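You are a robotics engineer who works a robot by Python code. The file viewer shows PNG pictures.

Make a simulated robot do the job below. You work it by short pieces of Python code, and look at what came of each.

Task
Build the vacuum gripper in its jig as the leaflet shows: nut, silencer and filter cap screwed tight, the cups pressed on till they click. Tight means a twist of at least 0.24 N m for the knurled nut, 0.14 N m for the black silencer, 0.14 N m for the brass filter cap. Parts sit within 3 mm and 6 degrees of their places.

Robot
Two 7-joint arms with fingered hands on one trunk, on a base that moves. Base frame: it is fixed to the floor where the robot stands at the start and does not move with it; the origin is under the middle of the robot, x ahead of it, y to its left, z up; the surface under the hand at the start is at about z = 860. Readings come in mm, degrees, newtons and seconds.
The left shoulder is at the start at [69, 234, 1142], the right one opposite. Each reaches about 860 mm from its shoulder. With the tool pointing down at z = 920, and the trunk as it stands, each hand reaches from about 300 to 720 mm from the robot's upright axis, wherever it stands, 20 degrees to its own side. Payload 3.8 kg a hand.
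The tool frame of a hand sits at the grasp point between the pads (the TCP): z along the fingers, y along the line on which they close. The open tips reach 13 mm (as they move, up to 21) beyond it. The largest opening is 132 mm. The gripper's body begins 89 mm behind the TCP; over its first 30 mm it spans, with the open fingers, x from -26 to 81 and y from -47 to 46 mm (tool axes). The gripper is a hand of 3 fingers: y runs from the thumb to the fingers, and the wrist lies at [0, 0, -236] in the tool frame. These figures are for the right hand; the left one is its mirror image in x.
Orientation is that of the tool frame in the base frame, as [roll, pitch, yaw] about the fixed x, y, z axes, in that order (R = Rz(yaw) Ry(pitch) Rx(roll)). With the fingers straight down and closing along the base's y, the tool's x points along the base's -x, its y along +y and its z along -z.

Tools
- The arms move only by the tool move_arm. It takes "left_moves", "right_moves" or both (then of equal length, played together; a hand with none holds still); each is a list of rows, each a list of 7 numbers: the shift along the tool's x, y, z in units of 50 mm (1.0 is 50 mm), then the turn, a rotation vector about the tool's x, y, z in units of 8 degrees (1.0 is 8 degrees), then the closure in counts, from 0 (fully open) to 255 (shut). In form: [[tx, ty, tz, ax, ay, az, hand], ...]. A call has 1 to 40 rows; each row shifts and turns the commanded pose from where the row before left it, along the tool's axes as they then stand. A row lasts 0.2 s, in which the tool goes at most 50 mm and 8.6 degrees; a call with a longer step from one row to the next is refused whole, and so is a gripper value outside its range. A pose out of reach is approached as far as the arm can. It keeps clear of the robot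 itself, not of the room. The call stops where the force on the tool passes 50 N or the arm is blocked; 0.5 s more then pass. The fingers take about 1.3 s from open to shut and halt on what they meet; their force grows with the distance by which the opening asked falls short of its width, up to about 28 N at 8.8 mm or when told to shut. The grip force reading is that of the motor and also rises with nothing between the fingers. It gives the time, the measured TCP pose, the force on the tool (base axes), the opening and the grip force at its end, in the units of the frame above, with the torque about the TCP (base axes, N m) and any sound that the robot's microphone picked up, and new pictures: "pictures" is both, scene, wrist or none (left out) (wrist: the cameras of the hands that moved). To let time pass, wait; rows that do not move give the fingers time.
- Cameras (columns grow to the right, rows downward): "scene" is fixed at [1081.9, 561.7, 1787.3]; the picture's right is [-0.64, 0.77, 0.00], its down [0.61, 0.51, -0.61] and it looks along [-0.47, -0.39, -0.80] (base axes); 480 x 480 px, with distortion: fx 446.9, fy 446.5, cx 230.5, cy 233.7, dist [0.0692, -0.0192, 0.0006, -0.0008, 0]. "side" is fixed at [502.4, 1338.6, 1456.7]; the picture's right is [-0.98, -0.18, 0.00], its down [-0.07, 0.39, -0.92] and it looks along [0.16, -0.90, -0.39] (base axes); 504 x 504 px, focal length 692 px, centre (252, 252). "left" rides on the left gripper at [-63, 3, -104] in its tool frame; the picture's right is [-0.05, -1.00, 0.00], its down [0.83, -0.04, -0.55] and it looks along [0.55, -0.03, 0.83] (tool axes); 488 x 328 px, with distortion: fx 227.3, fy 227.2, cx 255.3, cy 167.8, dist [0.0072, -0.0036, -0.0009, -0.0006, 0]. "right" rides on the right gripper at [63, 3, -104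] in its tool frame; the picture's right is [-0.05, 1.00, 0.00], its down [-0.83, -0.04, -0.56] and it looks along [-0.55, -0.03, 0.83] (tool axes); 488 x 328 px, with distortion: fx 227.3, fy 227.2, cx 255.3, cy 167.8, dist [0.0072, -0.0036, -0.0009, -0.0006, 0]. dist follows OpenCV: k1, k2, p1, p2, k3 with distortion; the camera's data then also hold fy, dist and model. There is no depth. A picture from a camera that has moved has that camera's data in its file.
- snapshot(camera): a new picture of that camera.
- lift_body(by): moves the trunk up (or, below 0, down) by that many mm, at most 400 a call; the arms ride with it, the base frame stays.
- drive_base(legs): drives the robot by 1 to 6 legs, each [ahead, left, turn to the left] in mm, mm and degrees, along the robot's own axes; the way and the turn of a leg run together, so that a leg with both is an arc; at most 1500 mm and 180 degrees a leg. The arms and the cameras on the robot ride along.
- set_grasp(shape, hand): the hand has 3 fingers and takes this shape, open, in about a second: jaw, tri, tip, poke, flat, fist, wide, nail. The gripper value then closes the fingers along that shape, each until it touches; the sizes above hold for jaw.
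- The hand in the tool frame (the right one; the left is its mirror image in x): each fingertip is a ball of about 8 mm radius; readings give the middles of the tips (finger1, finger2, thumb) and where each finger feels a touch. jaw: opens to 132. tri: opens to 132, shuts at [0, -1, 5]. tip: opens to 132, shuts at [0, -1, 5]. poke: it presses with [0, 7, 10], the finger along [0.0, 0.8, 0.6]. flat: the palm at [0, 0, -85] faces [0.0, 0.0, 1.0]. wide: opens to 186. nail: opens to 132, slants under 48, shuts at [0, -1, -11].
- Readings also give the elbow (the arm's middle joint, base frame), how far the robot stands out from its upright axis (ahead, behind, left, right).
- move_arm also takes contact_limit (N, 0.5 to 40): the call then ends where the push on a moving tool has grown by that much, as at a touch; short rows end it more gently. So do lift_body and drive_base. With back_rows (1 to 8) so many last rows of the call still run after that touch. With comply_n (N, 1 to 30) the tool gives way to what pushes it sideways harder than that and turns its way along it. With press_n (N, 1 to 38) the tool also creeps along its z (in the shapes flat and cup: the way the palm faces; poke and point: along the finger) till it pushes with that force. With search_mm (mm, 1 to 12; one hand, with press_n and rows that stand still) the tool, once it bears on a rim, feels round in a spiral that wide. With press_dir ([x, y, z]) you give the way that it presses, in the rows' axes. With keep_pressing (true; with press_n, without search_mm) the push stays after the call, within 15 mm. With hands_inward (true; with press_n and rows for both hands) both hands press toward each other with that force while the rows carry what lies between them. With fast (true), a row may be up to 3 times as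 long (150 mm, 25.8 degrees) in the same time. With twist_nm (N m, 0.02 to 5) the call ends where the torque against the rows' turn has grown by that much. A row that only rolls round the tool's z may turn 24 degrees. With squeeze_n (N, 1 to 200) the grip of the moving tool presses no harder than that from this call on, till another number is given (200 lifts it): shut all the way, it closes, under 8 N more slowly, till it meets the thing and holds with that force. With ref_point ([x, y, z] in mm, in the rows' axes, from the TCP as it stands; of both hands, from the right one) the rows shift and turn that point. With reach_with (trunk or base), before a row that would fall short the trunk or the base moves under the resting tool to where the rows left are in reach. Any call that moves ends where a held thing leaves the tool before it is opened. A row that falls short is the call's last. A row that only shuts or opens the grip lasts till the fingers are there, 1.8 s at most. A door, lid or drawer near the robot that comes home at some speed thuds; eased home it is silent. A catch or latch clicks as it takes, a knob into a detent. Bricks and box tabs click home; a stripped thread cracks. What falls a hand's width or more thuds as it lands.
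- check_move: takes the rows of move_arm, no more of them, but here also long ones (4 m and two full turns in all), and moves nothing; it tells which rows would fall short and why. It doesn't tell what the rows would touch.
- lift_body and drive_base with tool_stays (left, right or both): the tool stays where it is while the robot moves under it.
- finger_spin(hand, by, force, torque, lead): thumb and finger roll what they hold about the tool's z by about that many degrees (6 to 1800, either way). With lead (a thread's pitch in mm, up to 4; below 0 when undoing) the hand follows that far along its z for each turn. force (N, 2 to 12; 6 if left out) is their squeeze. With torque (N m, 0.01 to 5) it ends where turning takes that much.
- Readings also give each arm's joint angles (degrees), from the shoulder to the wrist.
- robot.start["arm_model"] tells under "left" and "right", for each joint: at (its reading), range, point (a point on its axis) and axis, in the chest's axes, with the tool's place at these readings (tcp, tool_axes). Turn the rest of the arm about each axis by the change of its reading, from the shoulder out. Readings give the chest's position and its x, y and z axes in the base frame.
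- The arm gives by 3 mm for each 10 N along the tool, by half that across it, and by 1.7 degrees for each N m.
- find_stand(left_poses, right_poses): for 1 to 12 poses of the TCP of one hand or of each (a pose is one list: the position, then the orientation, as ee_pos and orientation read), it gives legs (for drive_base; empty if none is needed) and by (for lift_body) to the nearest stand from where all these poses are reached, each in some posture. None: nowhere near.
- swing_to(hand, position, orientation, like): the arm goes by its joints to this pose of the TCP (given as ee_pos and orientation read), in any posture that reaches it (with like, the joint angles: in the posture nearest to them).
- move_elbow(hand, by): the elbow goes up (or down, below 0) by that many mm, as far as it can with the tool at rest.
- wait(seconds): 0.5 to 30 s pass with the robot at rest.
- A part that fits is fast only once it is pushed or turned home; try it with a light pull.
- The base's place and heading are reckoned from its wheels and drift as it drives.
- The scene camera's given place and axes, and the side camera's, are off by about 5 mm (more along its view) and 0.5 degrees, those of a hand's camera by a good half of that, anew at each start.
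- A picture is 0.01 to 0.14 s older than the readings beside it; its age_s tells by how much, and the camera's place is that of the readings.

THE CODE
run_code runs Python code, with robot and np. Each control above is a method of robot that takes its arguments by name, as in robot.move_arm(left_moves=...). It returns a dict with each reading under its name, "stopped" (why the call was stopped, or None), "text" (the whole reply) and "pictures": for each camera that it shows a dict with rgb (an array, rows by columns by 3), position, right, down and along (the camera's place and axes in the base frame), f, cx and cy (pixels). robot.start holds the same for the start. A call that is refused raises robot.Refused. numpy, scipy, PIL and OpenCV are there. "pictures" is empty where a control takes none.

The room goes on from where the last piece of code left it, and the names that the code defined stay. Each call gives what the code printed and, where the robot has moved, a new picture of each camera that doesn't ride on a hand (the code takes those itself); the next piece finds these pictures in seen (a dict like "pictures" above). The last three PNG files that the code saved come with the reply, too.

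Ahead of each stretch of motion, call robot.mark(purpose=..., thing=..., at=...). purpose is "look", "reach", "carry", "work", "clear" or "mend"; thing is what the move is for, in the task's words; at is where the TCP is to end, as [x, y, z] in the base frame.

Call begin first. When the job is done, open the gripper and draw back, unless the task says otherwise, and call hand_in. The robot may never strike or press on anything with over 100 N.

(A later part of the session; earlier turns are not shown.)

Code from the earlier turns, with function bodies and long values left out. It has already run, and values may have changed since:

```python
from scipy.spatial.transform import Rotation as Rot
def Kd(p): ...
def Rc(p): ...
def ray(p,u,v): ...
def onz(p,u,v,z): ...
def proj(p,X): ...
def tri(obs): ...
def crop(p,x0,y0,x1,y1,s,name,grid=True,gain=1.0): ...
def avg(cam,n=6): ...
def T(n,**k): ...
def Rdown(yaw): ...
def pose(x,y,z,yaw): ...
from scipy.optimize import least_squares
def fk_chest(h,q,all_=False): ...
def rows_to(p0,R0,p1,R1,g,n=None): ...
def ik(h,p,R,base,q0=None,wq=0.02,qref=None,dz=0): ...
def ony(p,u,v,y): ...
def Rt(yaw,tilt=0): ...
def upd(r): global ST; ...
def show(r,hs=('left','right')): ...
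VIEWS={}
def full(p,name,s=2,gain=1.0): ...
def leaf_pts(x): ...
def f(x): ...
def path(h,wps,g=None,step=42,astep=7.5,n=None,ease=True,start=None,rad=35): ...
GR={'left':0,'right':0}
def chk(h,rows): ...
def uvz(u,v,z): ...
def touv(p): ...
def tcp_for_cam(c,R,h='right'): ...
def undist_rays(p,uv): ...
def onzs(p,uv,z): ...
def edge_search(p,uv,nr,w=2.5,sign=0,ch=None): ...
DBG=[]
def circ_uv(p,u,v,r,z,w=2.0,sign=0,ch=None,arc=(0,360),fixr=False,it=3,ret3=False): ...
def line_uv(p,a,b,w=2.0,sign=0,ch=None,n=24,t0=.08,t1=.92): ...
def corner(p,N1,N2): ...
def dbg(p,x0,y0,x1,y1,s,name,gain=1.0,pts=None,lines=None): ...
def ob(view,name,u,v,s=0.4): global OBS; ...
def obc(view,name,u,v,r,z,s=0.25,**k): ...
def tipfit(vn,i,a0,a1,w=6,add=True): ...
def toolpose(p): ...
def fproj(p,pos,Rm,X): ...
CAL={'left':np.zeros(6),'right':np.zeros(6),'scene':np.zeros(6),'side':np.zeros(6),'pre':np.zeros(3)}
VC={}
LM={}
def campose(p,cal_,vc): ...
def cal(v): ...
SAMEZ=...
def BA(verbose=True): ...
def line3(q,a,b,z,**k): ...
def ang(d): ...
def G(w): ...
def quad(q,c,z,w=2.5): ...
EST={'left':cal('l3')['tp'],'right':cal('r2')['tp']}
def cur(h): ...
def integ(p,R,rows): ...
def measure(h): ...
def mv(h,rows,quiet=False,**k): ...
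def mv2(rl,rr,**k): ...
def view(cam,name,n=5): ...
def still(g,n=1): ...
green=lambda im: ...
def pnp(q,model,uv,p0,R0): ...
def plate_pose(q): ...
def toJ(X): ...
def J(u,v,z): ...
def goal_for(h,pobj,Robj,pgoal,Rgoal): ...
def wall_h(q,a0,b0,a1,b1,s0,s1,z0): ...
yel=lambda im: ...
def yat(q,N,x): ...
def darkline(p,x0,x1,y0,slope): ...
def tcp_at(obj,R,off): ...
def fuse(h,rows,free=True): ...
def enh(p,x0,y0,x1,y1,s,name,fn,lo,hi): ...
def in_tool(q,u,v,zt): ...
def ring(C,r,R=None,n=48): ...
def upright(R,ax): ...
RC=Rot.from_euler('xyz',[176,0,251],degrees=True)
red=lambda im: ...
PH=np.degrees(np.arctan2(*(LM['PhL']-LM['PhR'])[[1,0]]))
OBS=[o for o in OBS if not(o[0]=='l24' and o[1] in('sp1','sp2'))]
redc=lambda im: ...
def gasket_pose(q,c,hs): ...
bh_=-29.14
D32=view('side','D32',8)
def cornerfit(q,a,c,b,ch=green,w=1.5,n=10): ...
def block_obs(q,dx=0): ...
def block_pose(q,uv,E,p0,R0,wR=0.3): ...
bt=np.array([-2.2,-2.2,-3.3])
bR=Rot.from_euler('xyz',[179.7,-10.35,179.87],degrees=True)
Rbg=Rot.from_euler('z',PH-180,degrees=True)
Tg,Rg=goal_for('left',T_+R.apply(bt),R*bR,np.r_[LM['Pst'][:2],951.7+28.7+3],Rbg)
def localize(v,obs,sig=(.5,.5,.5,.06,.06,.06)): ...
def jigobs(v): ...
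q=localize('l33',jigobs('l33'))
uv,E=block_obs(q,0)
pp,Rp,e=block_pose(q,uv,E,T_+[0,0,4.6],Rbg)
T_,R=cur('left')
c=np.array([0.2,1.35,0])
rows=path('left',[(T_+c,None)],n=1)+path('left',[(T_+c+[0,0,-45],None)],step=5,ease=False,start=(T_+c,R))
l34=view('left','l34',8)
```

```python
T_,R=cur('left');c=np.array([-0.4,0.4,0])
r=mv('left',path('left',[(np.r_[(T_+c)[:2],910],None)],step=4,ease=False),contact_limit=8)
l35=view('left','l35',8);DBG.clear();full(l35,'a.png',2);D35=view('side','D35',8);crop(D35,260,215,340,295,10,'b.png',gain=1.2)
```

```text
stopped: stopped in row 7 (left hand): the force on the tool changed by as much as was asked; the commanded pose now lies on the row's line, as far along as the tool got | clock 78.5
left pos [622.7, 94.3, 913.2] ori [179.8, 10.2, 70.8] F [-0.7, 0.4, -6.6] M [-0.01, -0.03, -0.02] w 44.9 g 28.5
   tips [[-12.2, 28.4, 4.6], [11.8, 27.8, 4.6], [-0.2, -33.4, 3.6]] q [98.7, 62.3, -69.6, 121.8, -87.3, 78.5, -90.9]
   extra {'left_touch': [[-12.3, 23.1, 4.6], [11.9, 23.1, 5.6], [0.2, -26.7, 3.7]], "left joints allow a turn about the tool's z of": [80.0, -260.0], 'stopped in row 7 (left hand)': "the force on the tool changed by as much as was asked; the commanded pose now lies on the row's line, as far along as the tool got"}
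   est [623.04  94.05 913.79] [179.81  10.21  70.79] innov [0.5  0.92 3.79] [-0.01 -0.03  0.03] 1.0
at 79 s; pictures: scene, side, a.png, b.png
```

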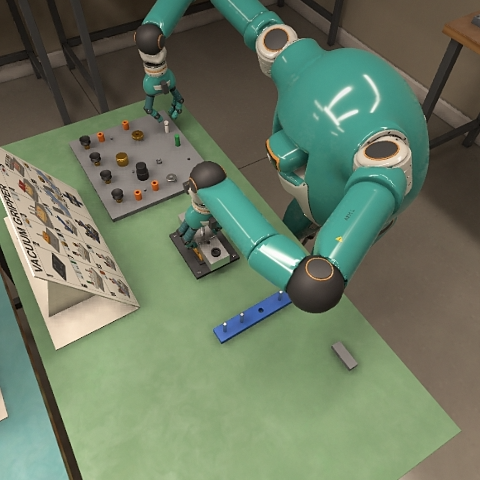

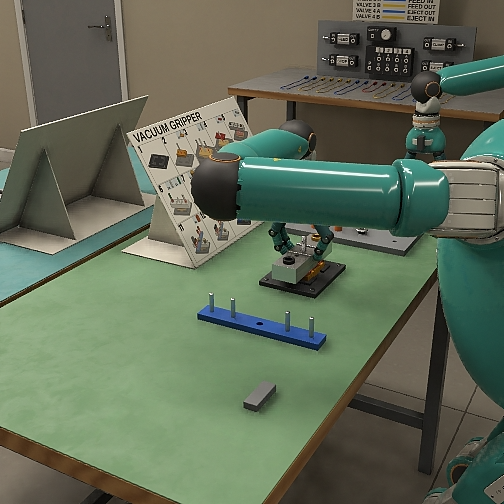

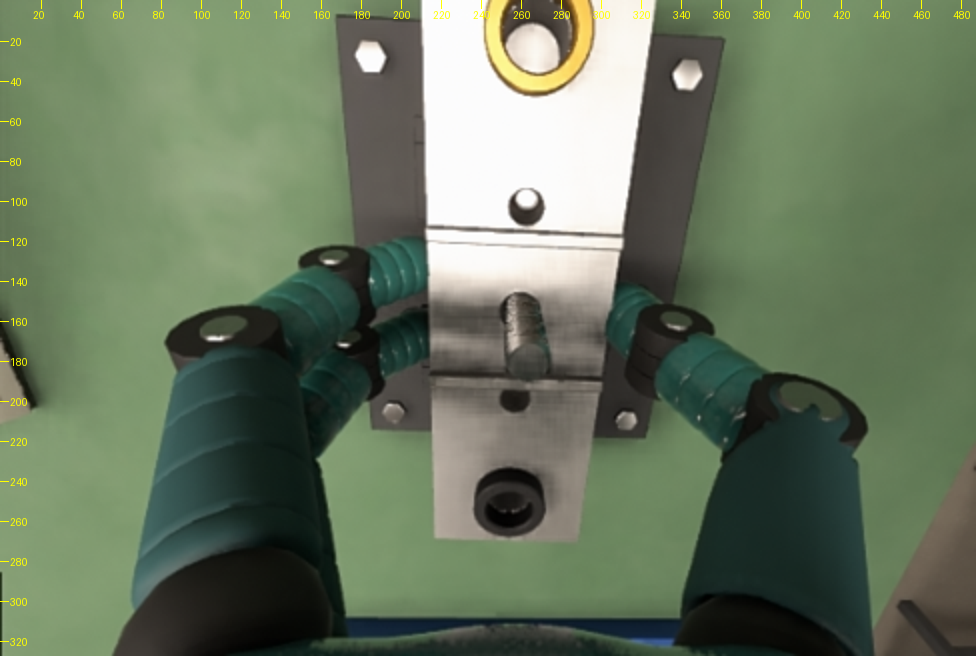

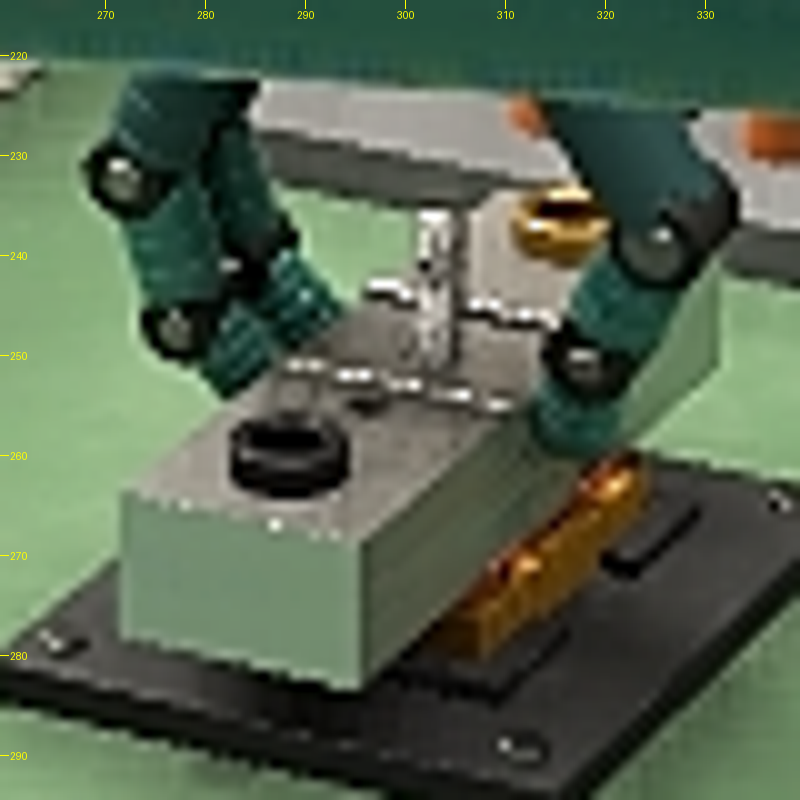

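```python
T_,R=cur('left')
robot.mark(purpose='clear',thing='white block',at=[T_[0],T_[1],985])
mv('left',path('left',[(T_+[0,0,-1.5],None)],n=1)+still(G(66),1),quiet=True)
l36=view('left','l36',8)
q=localize('l36',[('jD',cornerfit(cal('l36'),(176,118),(167.3,7),(208,9),w=2.5),.3),('jA',cornerfit(cal('l36'),(329,16.5),(361.8,19),(339,140),w=2.5),.3),('jC',cornerfit(cal('l36'),(184.3,200),(184.8,214),(214,215.5),w=2.5),.35),('jB',cornerfit(cal('l36'),(298,218),(322.5,219),(325,203),w=2.5),.35)])
T_,R=q['tp'];uv,E=block_obs(q,0);pp,Rp,e=block_pose(q,uv,E,T_+[0,0,4.6],Rbg);print('block',pp,Rp.as_euler('xyz',degrees=True),e);BLK=(pp,Rp)
d=LM['p4']-LM['p1'];barh=np.degrees(np.arctan2(d[1],d[0]));BD=d/np.linalg.norm(d);print(barh,[((LM[n]-LM['bh'])@BD).round(1) for n in('p1','p2','p3','p4')],LM['bh'])
pL=LM['bh']-44*BD;pL[2]=925
rl=path('left',[(T_+[0,0,66],None),(pL+[0,0,45],Rdown(barh+180)),(pL,None)],g=G(66),step=42,astep=8,rad=22)
pR=tcp_at(LM['white'],RC,[0,1.5,-3.0]);print(pR,LM['white'])
rr=still(GR['right'],len(rl)-5)+path('right',[(pR,RC)],n=5)
print(len(rl),robot.check_move(left_moves=rl,right_moves=rr)['text'])
```

```text
l36 shift [-0.07  0.04 -0.52 -0.01 -0.   -0.  ] res [[0.1, 0.1], [0.1, -0.1], [-0.1, 0.2], [-0.5, -0.5]]
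block [620.7   93.26 917.09] [   0.06   -0.57 -109.12] 0.3812608751742678
-17.729509731081396 [np.float64(-94.5), np.float64(-51.4), np.float64(52.0), np.float64(95.0)] [670.13 312.45 872.48]
[ 376.82 -277.82  907.54] [ 375.61 -277.4   910.64]
16 every row is in reach
left fingertips at the last pose, as now bent (base frame): [[652.0, 361.0, 920.0], [629.0, 368.0, 920.0], [615.0, 285.0, 921.0]]
right fingertips at the last pose, as now bent (base frame): [[353.0, -283.0, 904.0], [362.0, -261.0, 904.0], [398.0, -286.0, 902.0]]
at 80 s; pictures: scene, side
```

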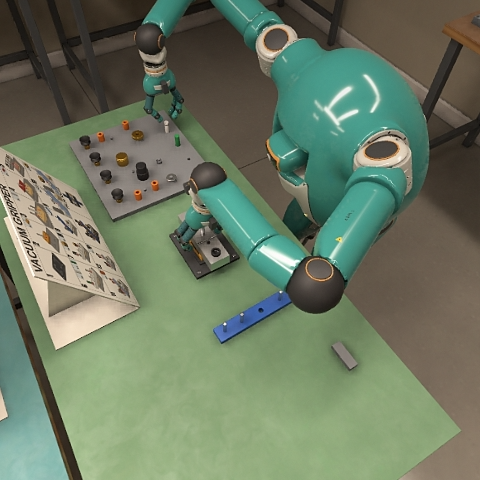

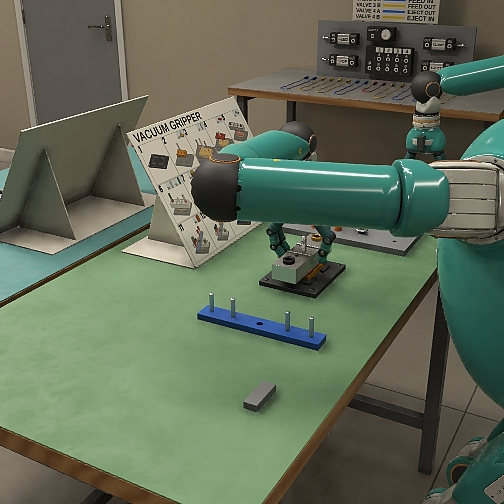

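```python
pR=tcp_at(LM['white'],RC,[0,1.5,-1.5])
rr=still(GR['right'],len(rl)-5)+path('right',[(pR,RC)],n=5)
for w in rl[8:]: w[6]=G(50)
robot.mark(purpose='reach',thing='white cartridge (right hand); the left hand clears to the blue bar',at=pR.tolist())
mv2(rl,rr)
l37=view('left','l37');r37=view('right','r37');full(l37,'a.png',3);q=cal('r37');DBG.clear();dbg(q,190,90,320,230,8,'b.png',1.3,lines=[proj(q,ring(LM['white'],6.5)),proj(q,ring(np.r_[LM['white'][:2],876.3],7))])
```

```text
stopped: None | clock 83.5
left pos [627.2, 326.3, 925.1] ori [-179.7, -0.2, 162.1] F [0.4, 0.8, 0.5] M [-0.03, -0.02, -0.02] w 50.6 g 0.1
   tips [[-12.2, 33.2, 4.6], [12.0, 33.3, 5.5], [0.3, -33.4, 3.9]] q [91.5, 105.2, -69.1, 142.9, -79.7, 77.9, -21.2]
right pos [376.9, -278.8, 908.6] ori [176.0, -0.1, -109.2] F [-0.2, 0.1, 0.0] M [0.04, 0.04, -0.01] w 23.8 g 0.0
   tips [[11.8, 21.2, 5.1], [-12.1, 19.9, 5.2], [0.2, -22.4, 4.0]] q [85.5, 102.5, -68.4, 127.1, 100.7, -80.7, -142.0]
   extra {"left joints allow a turn about the tool's z of": [150.0, -190.0], "right joints allow a turn about the tool's z of": [310.0, -30.0]}
left est [627.49 326.19 924.97] [-179.74   -0.19  162.1 ] innov [-0.81  0.37 -0.03] [-0.21  0.28 -0.19] 0.9
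right est [ 376.94 -277.9   908.48] [ 176.02   -0.05 -109.11] innov [ 0.04 -0.09 -1.01] [-0.09  0.   -0.2 ] 0.55
at 83 s; pictures: scene, side, a.png, b.png
```

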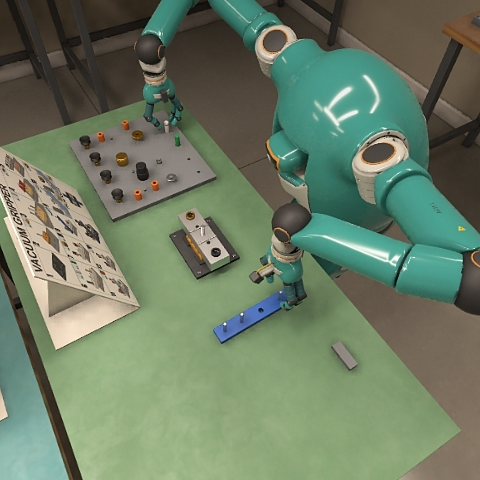

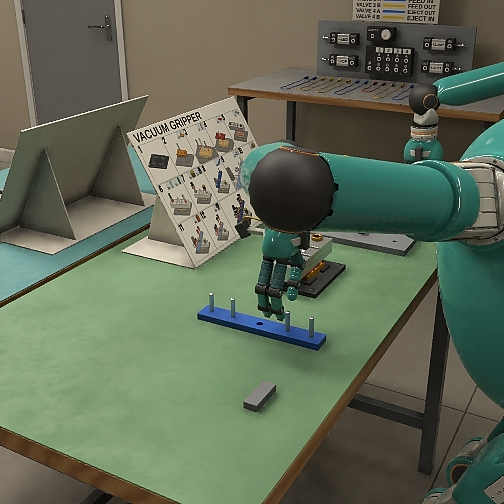

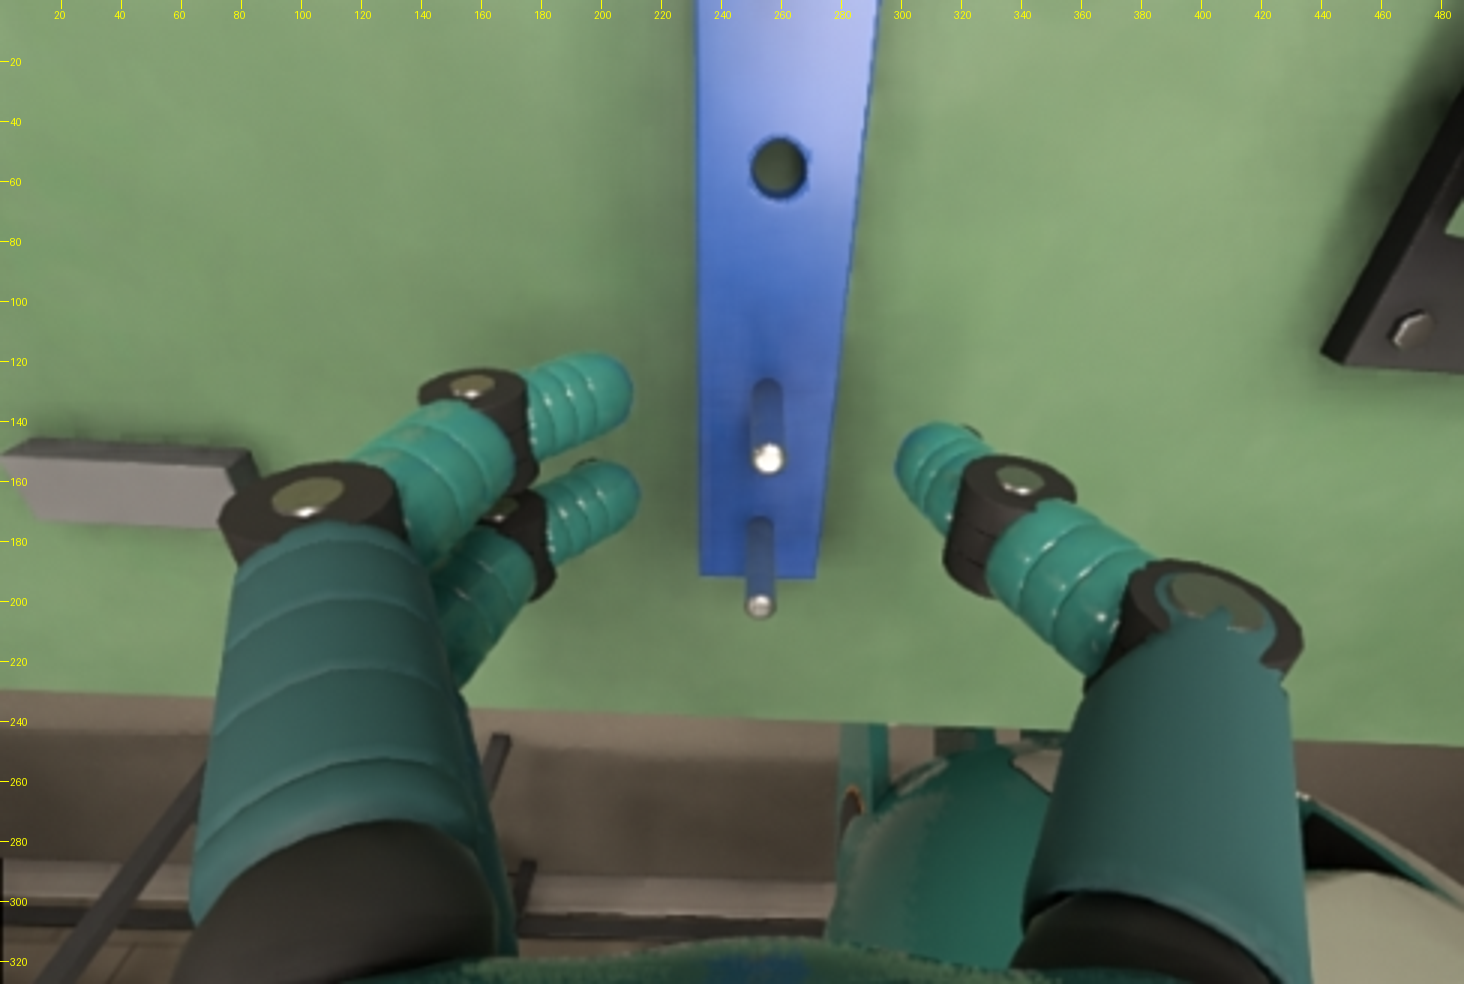

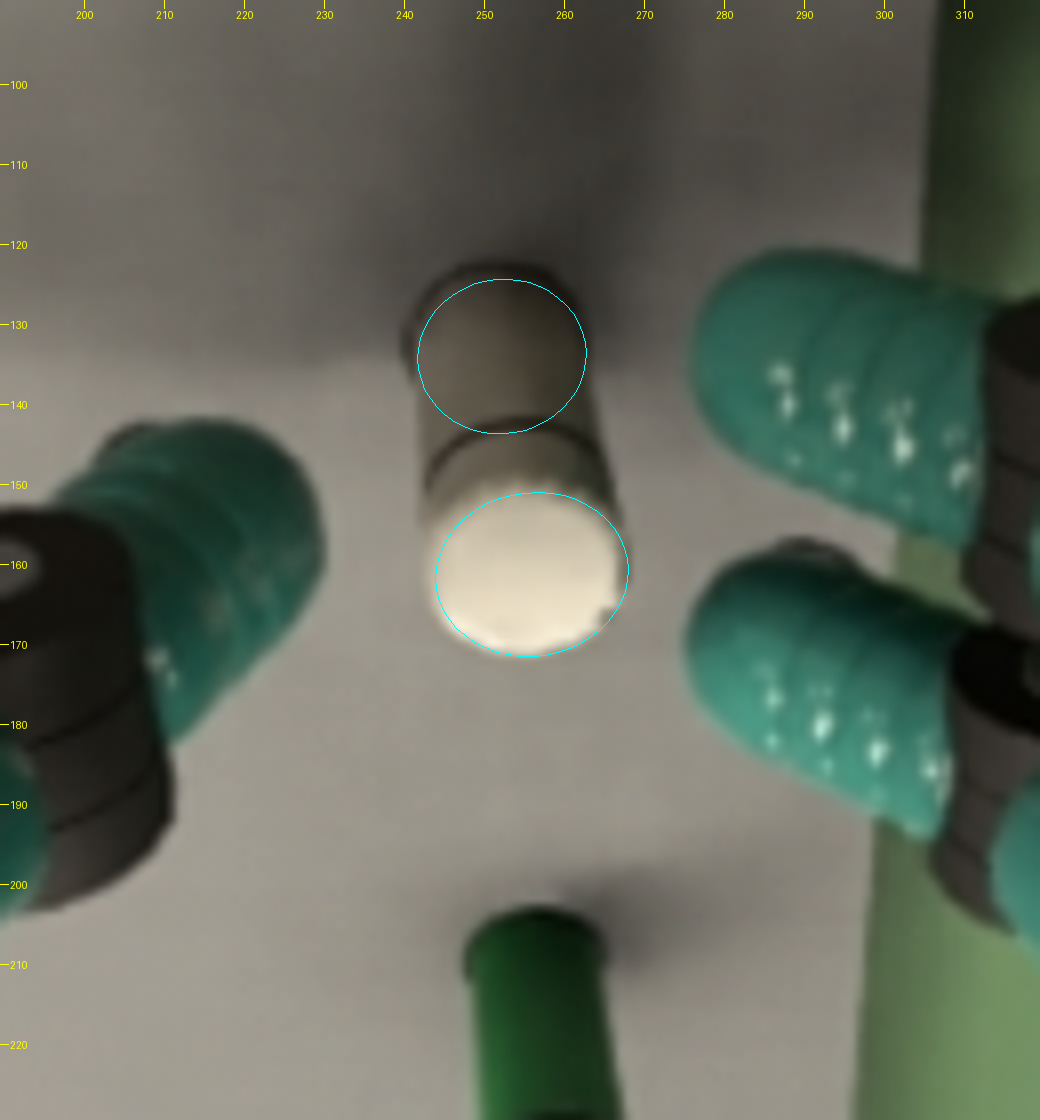

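```python
obc('r37','white',255,160.7,6.4,910.6,w=1.2)
T_,R=cur('right')
PR=BLK[0]+BLK[1].apply([64.1,0,7.2]);PL=BLK[0]+BLK[1].apply([-64.1,0,7.2]);print(PR,PL)
robot.mark(purpose='carry',thing='white cartridge',at=[PR[0],PR[1],938])
mv('right',path('right',[(T_+R.apply([0.4,-1.6,0]),None)],n=1)+still(255,2),squeeze_n=8)
r38=view('right','r38');crop(r38,190,90,320,230,8,'b.png',gain=1.3)
```

```text
r37 white [255.   161.09] d [0.   0.39] r 6.45 e 0.29
[599.73  32.76 924.93] [641.71 153.89 923.65]
stopped: None | clock 85.2
right pos [377.5, -280.5, 907.9] ori [176.0, -0.1, -109.2] F [0.1, 0.3, -0.7] M [0.01, 0.01, -0.04] w 2.8 g 5.7
   tips [[12.0, 10.9, 4.8], [-12.0, 12.0, 5.9], [-0.2, -9.3, 4.7]] q [85.5, 102.3, -68.4, 126.7, 100.6, -80.7, -142.2]
   extra {'left_mean force': [-0.08, -0.14, 0.16], 'right_mean force': [0.16, -0.22, 0.3], 'right_touch': [[6.3, 6.8, 5.4], [-6.8, 8.6, 4.5], [-1.7, -2.0, 5.4]], "right joints allow a turn about the tool's z of": [310.0, -30.0]}
   est [ 377.95 -279.28  908.09] [ 176.02   -0.07 -109.15] innov [-1.06 -1.37 -0.81] [-0.07  0.01 -0.11] 0.35
at 85 s; pictures: scene, side, b.png
```

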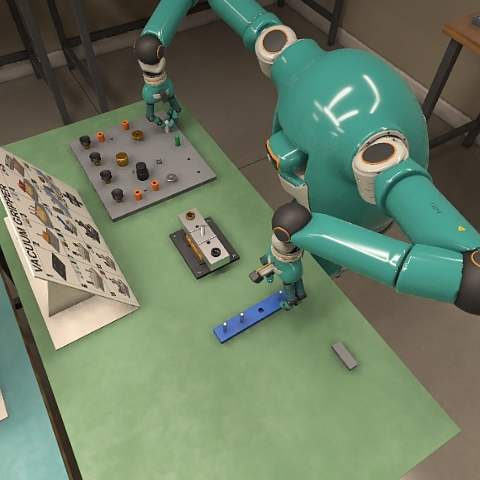

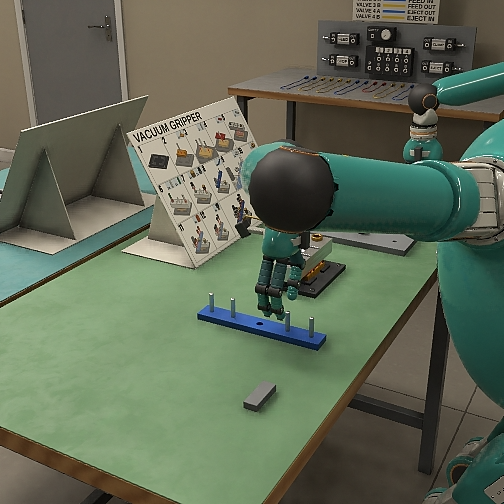

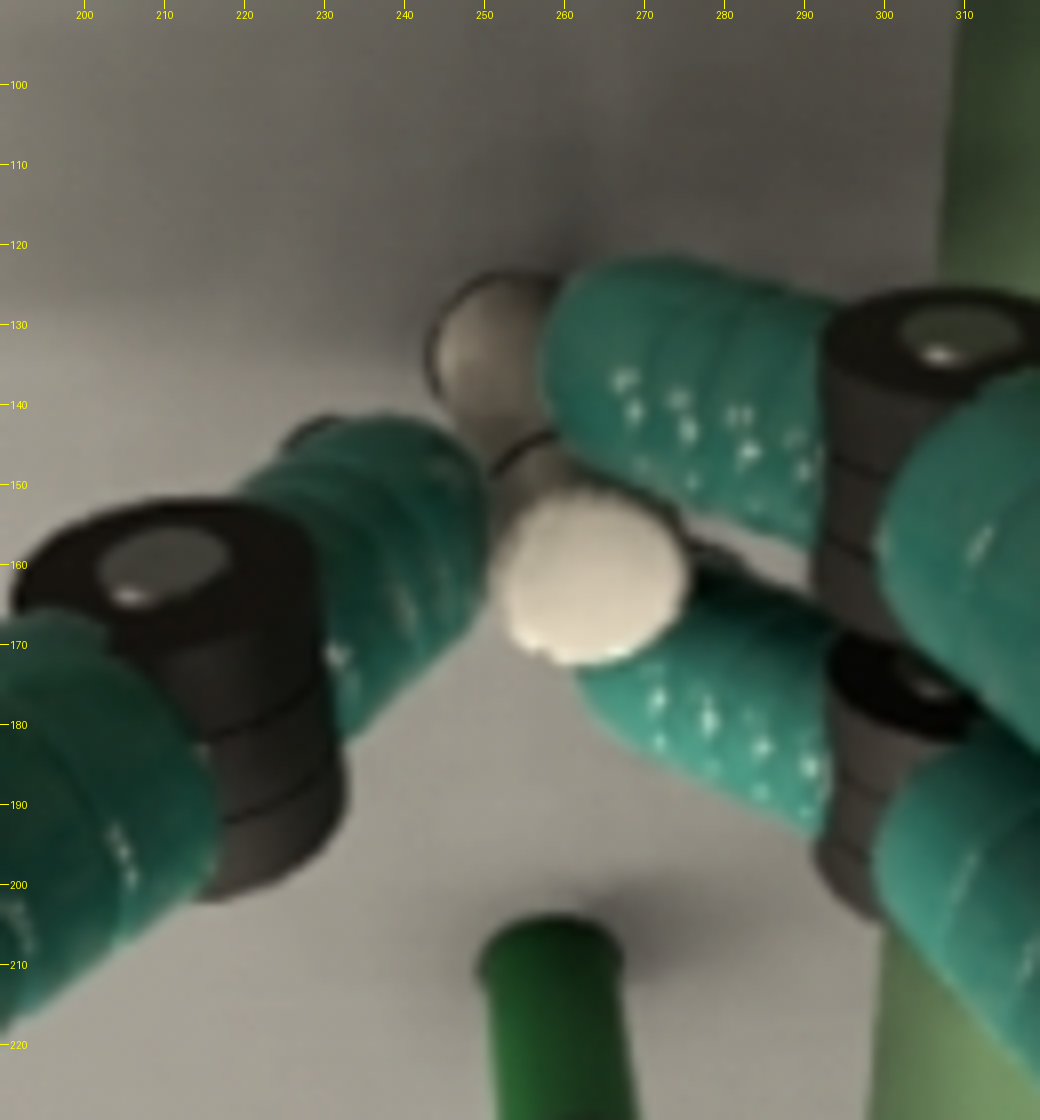

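```python
T_,R=cur('right');RC2=Rot.from_euler('xyz',[173,0,251],degrees=True)
pH=tcp_at(PR+[0,0,13],RC2,[-0.5,0,42]);print(pH)
rows=path('right',[(T_+[0,0,15],None)],n=2,ease=False)
rows+=path('right',[(T_+[0,0,72],None),(pH+[0,0,20],RC2),(pH,None)],step=40,rad=16,start=(T_+[0,0,15],R))
if chk('right',rows): mv('right',rows)
r39=view('right','r39',8);full(r39,'a.png',3,1.1);crop(r39,220,95,300,185,12,'b.png',gain=1.2);S39=view('scene','S39',10);crop(S39,170,180,220,235,18,'c.png')
```

```text
[604.4   30.62 979.62]
15 rows: every row is in reach
right fingertips at the last pose, as now bent (base frame): [[590.0, 23.0, 976.0], [597.0, 46.0, 975.0], [613.0, 28.0, 975.0]]
stopped: None | clock 88.7
right pos [605.6, 30.9, 978.4] ori [173.0, 0.2, -108.9] F [-0.9, 1.7, -0.4] M [-0.04, 0.01, 0.05] w 2.8 g 6.7
   tips [[11.8, 9.9, 4.7], [-11.9, 12.2, 4.2], [-0.2, -9.3, 4.7]] q [113.7, 34.6, -70.2, 92.2, 104.5, -96.5, -104.4]
   extra {'right_touch': [[6.4, 7.0, 5.2], [-6.6, 8.2, 5.1], [-0.8, -3.7, 5.0]], "right joints allow a turn about the tool's z of": [310.0, -70.0]}
   est [605.07  30.98 979.02] [ 172.99    0.15 -108.9 ] innov [ 0.74  0.39 -0.67] [ 0.16 -0.04  0.12] 0.9
at 89 s; pictures: scene, side, a.png, b.png, c.png
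```

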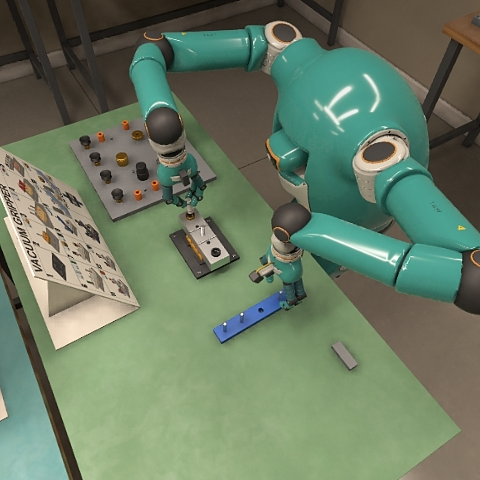

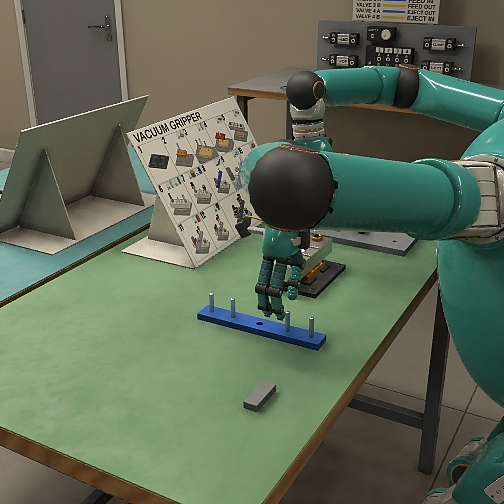

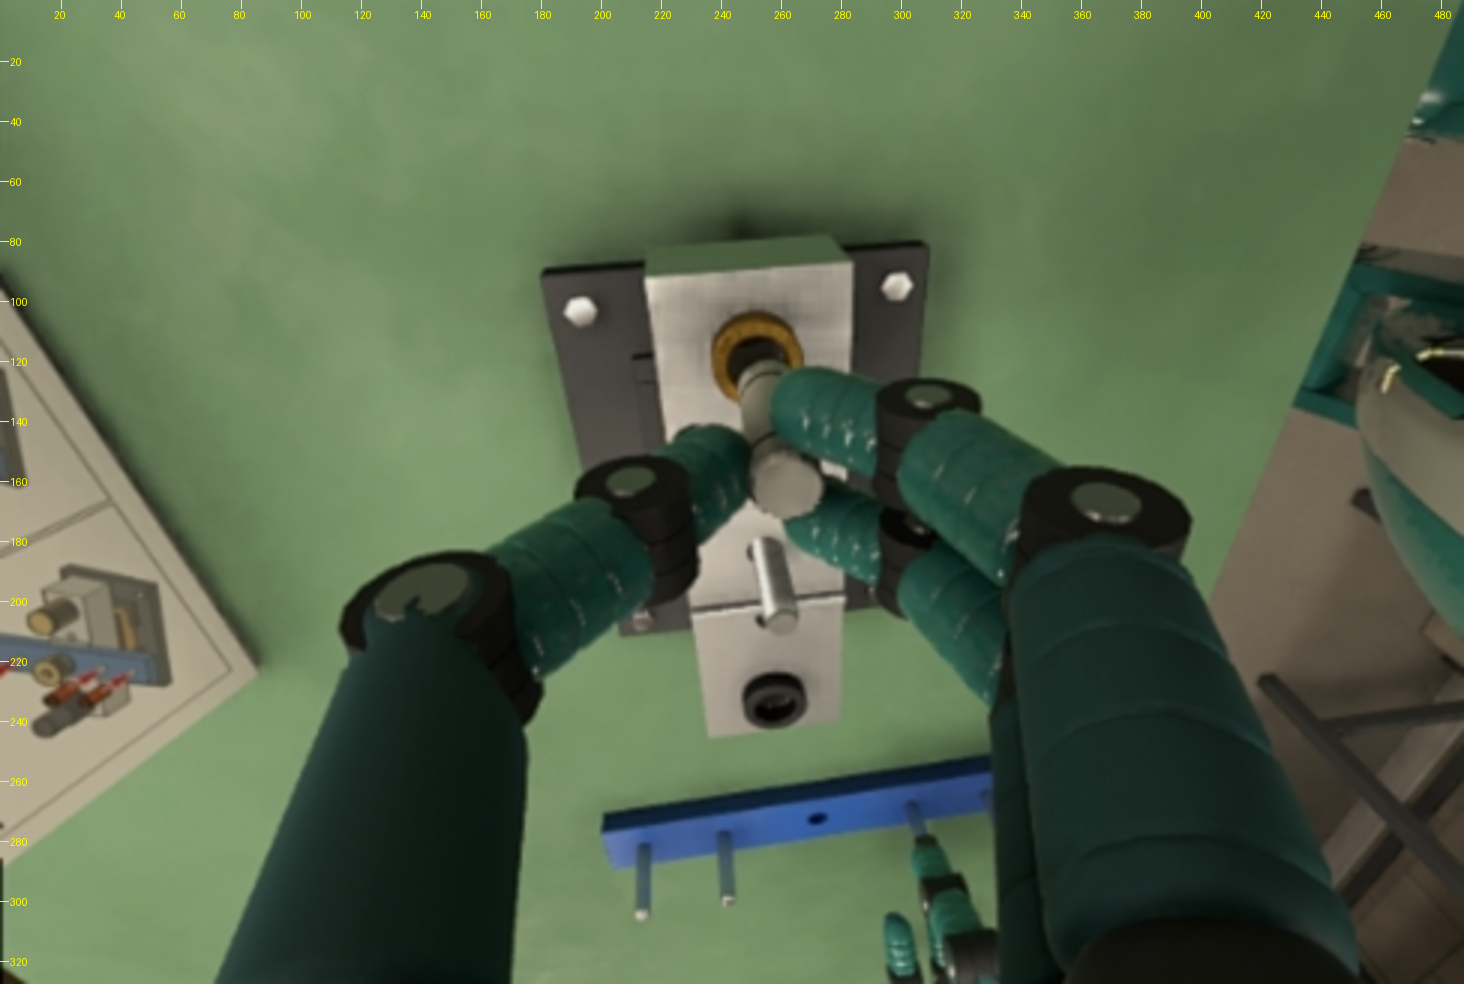

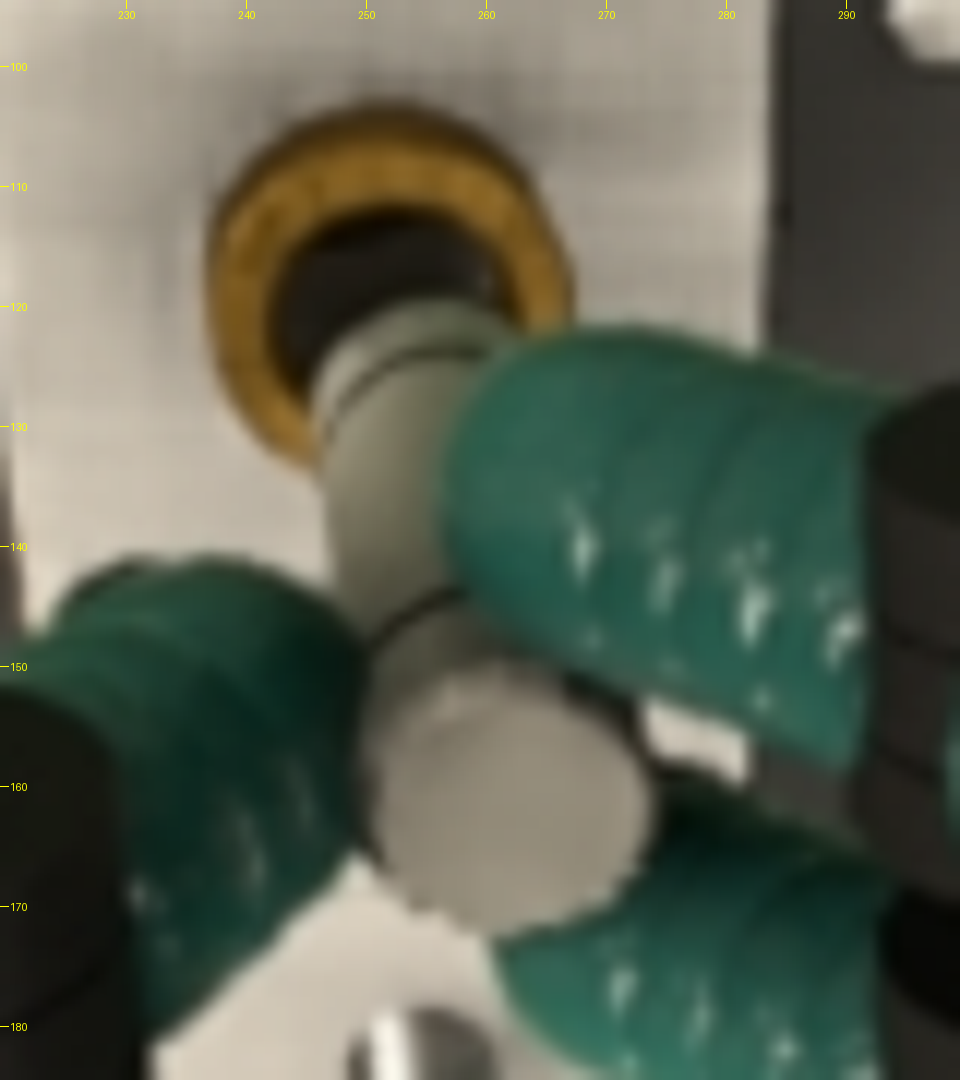

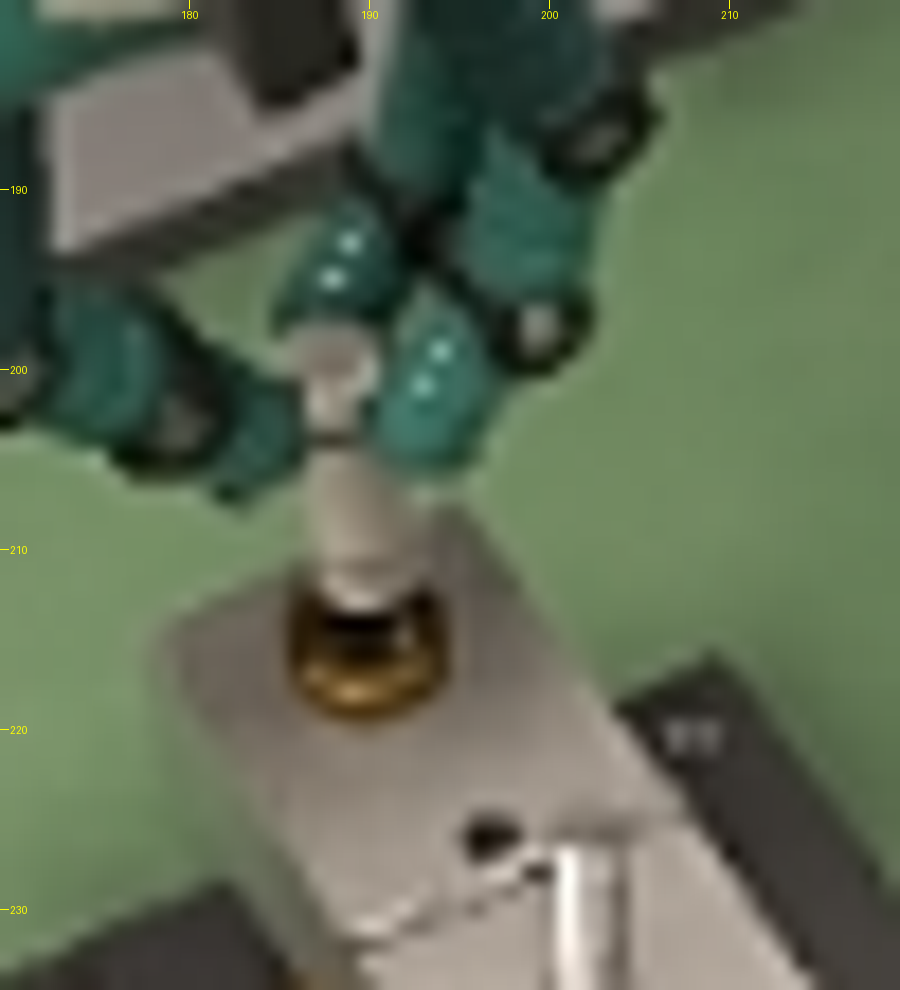

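```python
DBG.clear();q=cal('r39')
obc('r39','PR',252.2,121.3,7.4,924,arc=(170,370),s=.25,w=1.5);obc('r39','PL',257.6,234.4,10.8,924,arc=(5,140),s=.4,w=1.5,fixr=True);obc('r39','bh',272.3,272.4,5.4,872.4,s=.3,w=1.3)
ob('r39','jD',180.2,91.2,.45);ob('r39','jA',309.3,82.3,.45);ob('r39','jC',206.3,211.8,.45)
for n,uv in[('bA',(214.8,92)),('bB',(283.6,86.8)),('bC',(235.5,245.2)),('bD',(278.8,239.7))]: ob('r39',n,*uv,.4)
q36=cal('l36');obc('l36','PL',254.2,253.5,10.8,924,arc=(0,170),s=.4,w=2,fixr=True);obc('l36','PR',267,11,7.4,924,arc=(-20,160),s=.4,w=3)
for n in('jA','jB','jC','jD'): pass
ob('l36','jD',*cornerfit(q36,(176,118),(167.3,7),(208,9),w=2.5),.3);ob('l36','jA',*cornerfit(q36,(329,16.5),(361.8,19),(339,140),w=2.5),.3)
ob('S39','PR',189.9,215.0,.4);ob('S39','Pst',202.3,225,.7)
dbg(q,220,95,300,260,6,'a.png',1.2);dbg(q36,220,0,310,290,4,'b.png')
```

```text
r39 PR [252.32 121.68] d [0.12 0.38] r 7.98 e 0.09
r39 PL [258.15 235.72] d [0.55 1.32] r 10.80 e 0.01
r39 bh [272.11 272.46] d [-0.19  0.06] r 5.00 e 0.01
l36 PL [252.96 252.79] d [-1.24 -0.71] r 10.80 e 0.51
l36 PR [268.47  11.94] d [1.47 0.94] r 7.71 e 0.19
at 89 s; pictures: a.png, b.png
```

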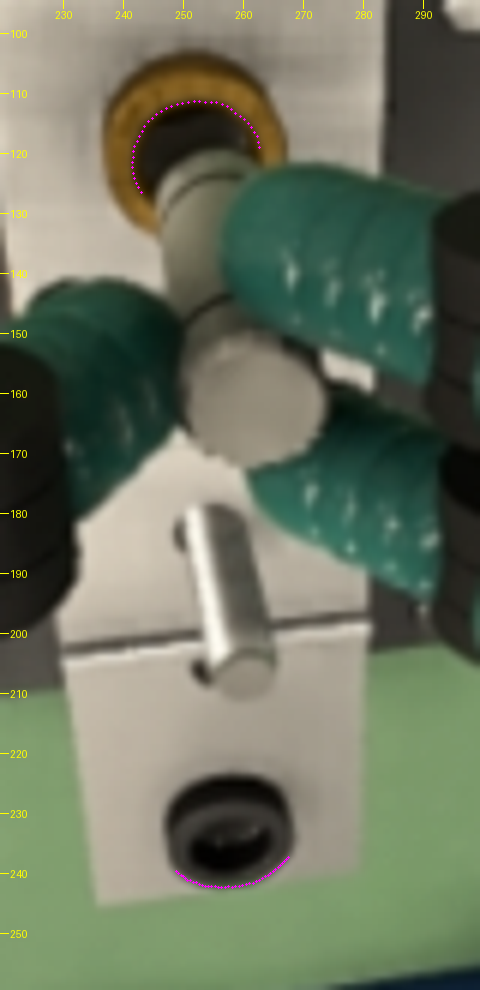

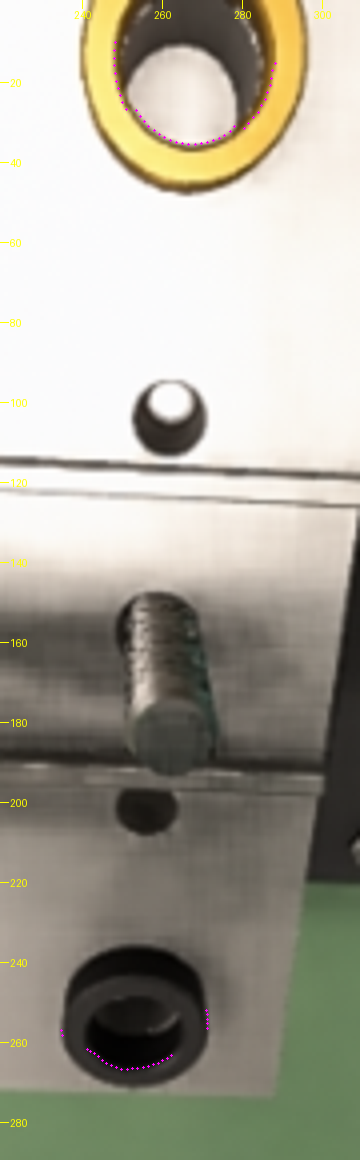

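```python
DBG.clear()
obc('l36','PL',253,256.3,10.8,924,arc=(-10,170),s=.3,w=1.5);obc('l36','PR',267.8,12.3,7.8,924,arc=(-20,160),s=.3,w=1.5,sign=1);obc('l36','BdR',262.2,103.8,4.3,917)
ob('l36','bC',*cornerfit(q36,(213.8,225),(214.5,272),(240,272.8),ch=None,w=2.5),.3);ob('l36','bD',*cornerfit(q36,(265,273),(287.5,273.7),(294.5,225),ch=None,w=2.5),.3)
ob('S39','BdR',196.8,226,.4);ob('S39','bA',177.7,214.3,.5);ob('S39','bB',195,207,.6)
SAMEZ+= [['bA','bB','bC','bD','BdR'],['PL','PR']]
OBS=[o for o in OBS if not(o[0]=='S39' and o[1]=='Pst')]
BA(False)
for n in['PL','PR','bA','bB','bC','bD','BdR','Pst']: print(n,LM[n],toJ(LM[n]))
print(VC['r39'],VC['l36'])
q=cal('r39');qs=cal('S39');EST['right']=q['tp'];T_,R=q['tp']
Xt,e1=tri([(q,262,162),(qs,188,199.5)]);Xb,e2=tri([(q,255,128.3),(qs,190,211.3)]);print(R.inv().apply(Xt-T_),e1,R.inv().apply(Xb-T_),e2,np.linalg.norm(Xt-Xb))
T8,R8=cal('r38')['tp'];print('top z tool at pick',R8.inv().apply(onz(cal('r38'),263.3,161.5,LM['white'][2])-T8))
dbg(q36,200,0,310,290,4,'b.png')
```

```text
l36 PL [253.32 257.9 ] d [0.32 1.6 ] r 10.79 e 0.04
l36 PR [268.03  14.67] d [0.23 2.37] r 7.54 e 0.07
l36 BdR [261.93 104.08] d [-0.27  0.28] r 4.37 e 0.10
cost 176.7 dof 371
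left [-2.55  1.03 -6.92  0.31 -0.22  0.04] +- [0.28 0.28 0.36 0.07 0.08 0.05]
right [ 1.59  1.06 -1.17 -0.02 -0.   -0.46] +- [0.26 0.26 0.36 0.06 0.06 0.05]
PL [641.63 153.58 925.54] [  1.41  65.66 925.54]
PR [599.85  33.14 925.53] [  1.01 -61.82 925.53]
bA [616.23   4.73 918.14] [ 25.72 -83.37 918.14]
bB [569.37  20.89 918.13] [-23.85 -83.3  918.13]
bC [671.94 164.95 918.13] [ 26.38  86.26 918.13]
bD [625.13 181.29 918.13] [-23.2   86.51 918.13]
BdR [611.52  66.73 918.14] [  1.13 -26.26 918.14]
Pst [620.05  92.85 951.68] [  0.71   1.21 951.68]
[-0.06  0.23  0.07 -0.    0.    0.03] [-0.06  0.07 -0.28  0.   -0.   -0.01]
[-0.18  4.84 -2.51] [0.06, 0.06] [-0.28  1.24 42.06] [0.26, 0.26] 44.71602170975913
top z tool at pick [-0.15  5.49 -2.08]
at 89 s; pictures: b.png
```

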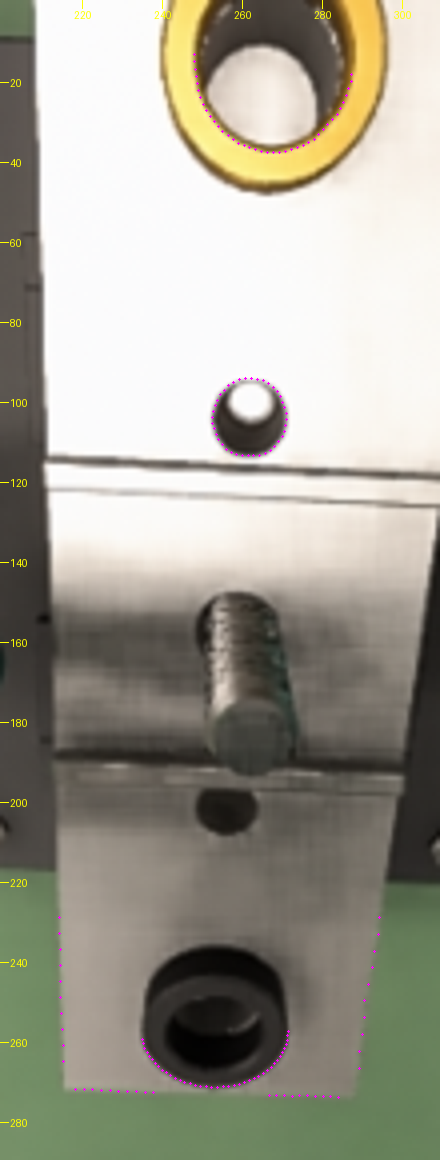

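```python
top=R.inv().apply(Xt-T_);bot=R.inv().apply(Xb-T_);ax=(bot-top)/np.linalg.norm(bot-top);Rax=Rot.align_vectors([ax],[[0,0,1]])[0]
PRt=onz(q,252.32,121.68,924.8);print(PRt)
Rg=upright(R,ax);Tg=PRt+[0,0,3]-Rg.apply(bot)
mv('right',path('right',[(Tg+[0,0,4],Rg),(Tg,None)],n=3,ease=False,rad=1),quiet=True)
r40=view('right','r40',8);q=cal('r40');T_,R=q['tp'];DBG.clear()
c=circ_uv(q,*proj(q,PRt)[0],10.8,924.8,arc=(160,340),w=1.5,fixr=True,ch=yel,sign=-1,ret3=True);print(c,T_+R.apply(bot)-c[0],T_+R.apply(bot)-PRt)
dbg(q,225,100,295,180,13,'a.png',1.2,lines=[proj(q,ring(T_+R.apply(bot),6.8,R*Rax)),proj(q,ring(PRt,7.6)),proj(q,ring(PRt,10.8))])
```

```text
[599.84  33.48 924.8 ]
(array([600.21,  31.58, 924.8 ]), np.float64(10.800401837853622), np.float64(0.22650926939019)) [-1.03  1.79  3.8 ] [-0.66 -0.11  3.8 ]
at 90 s; pictures: scene, side, a.png
```

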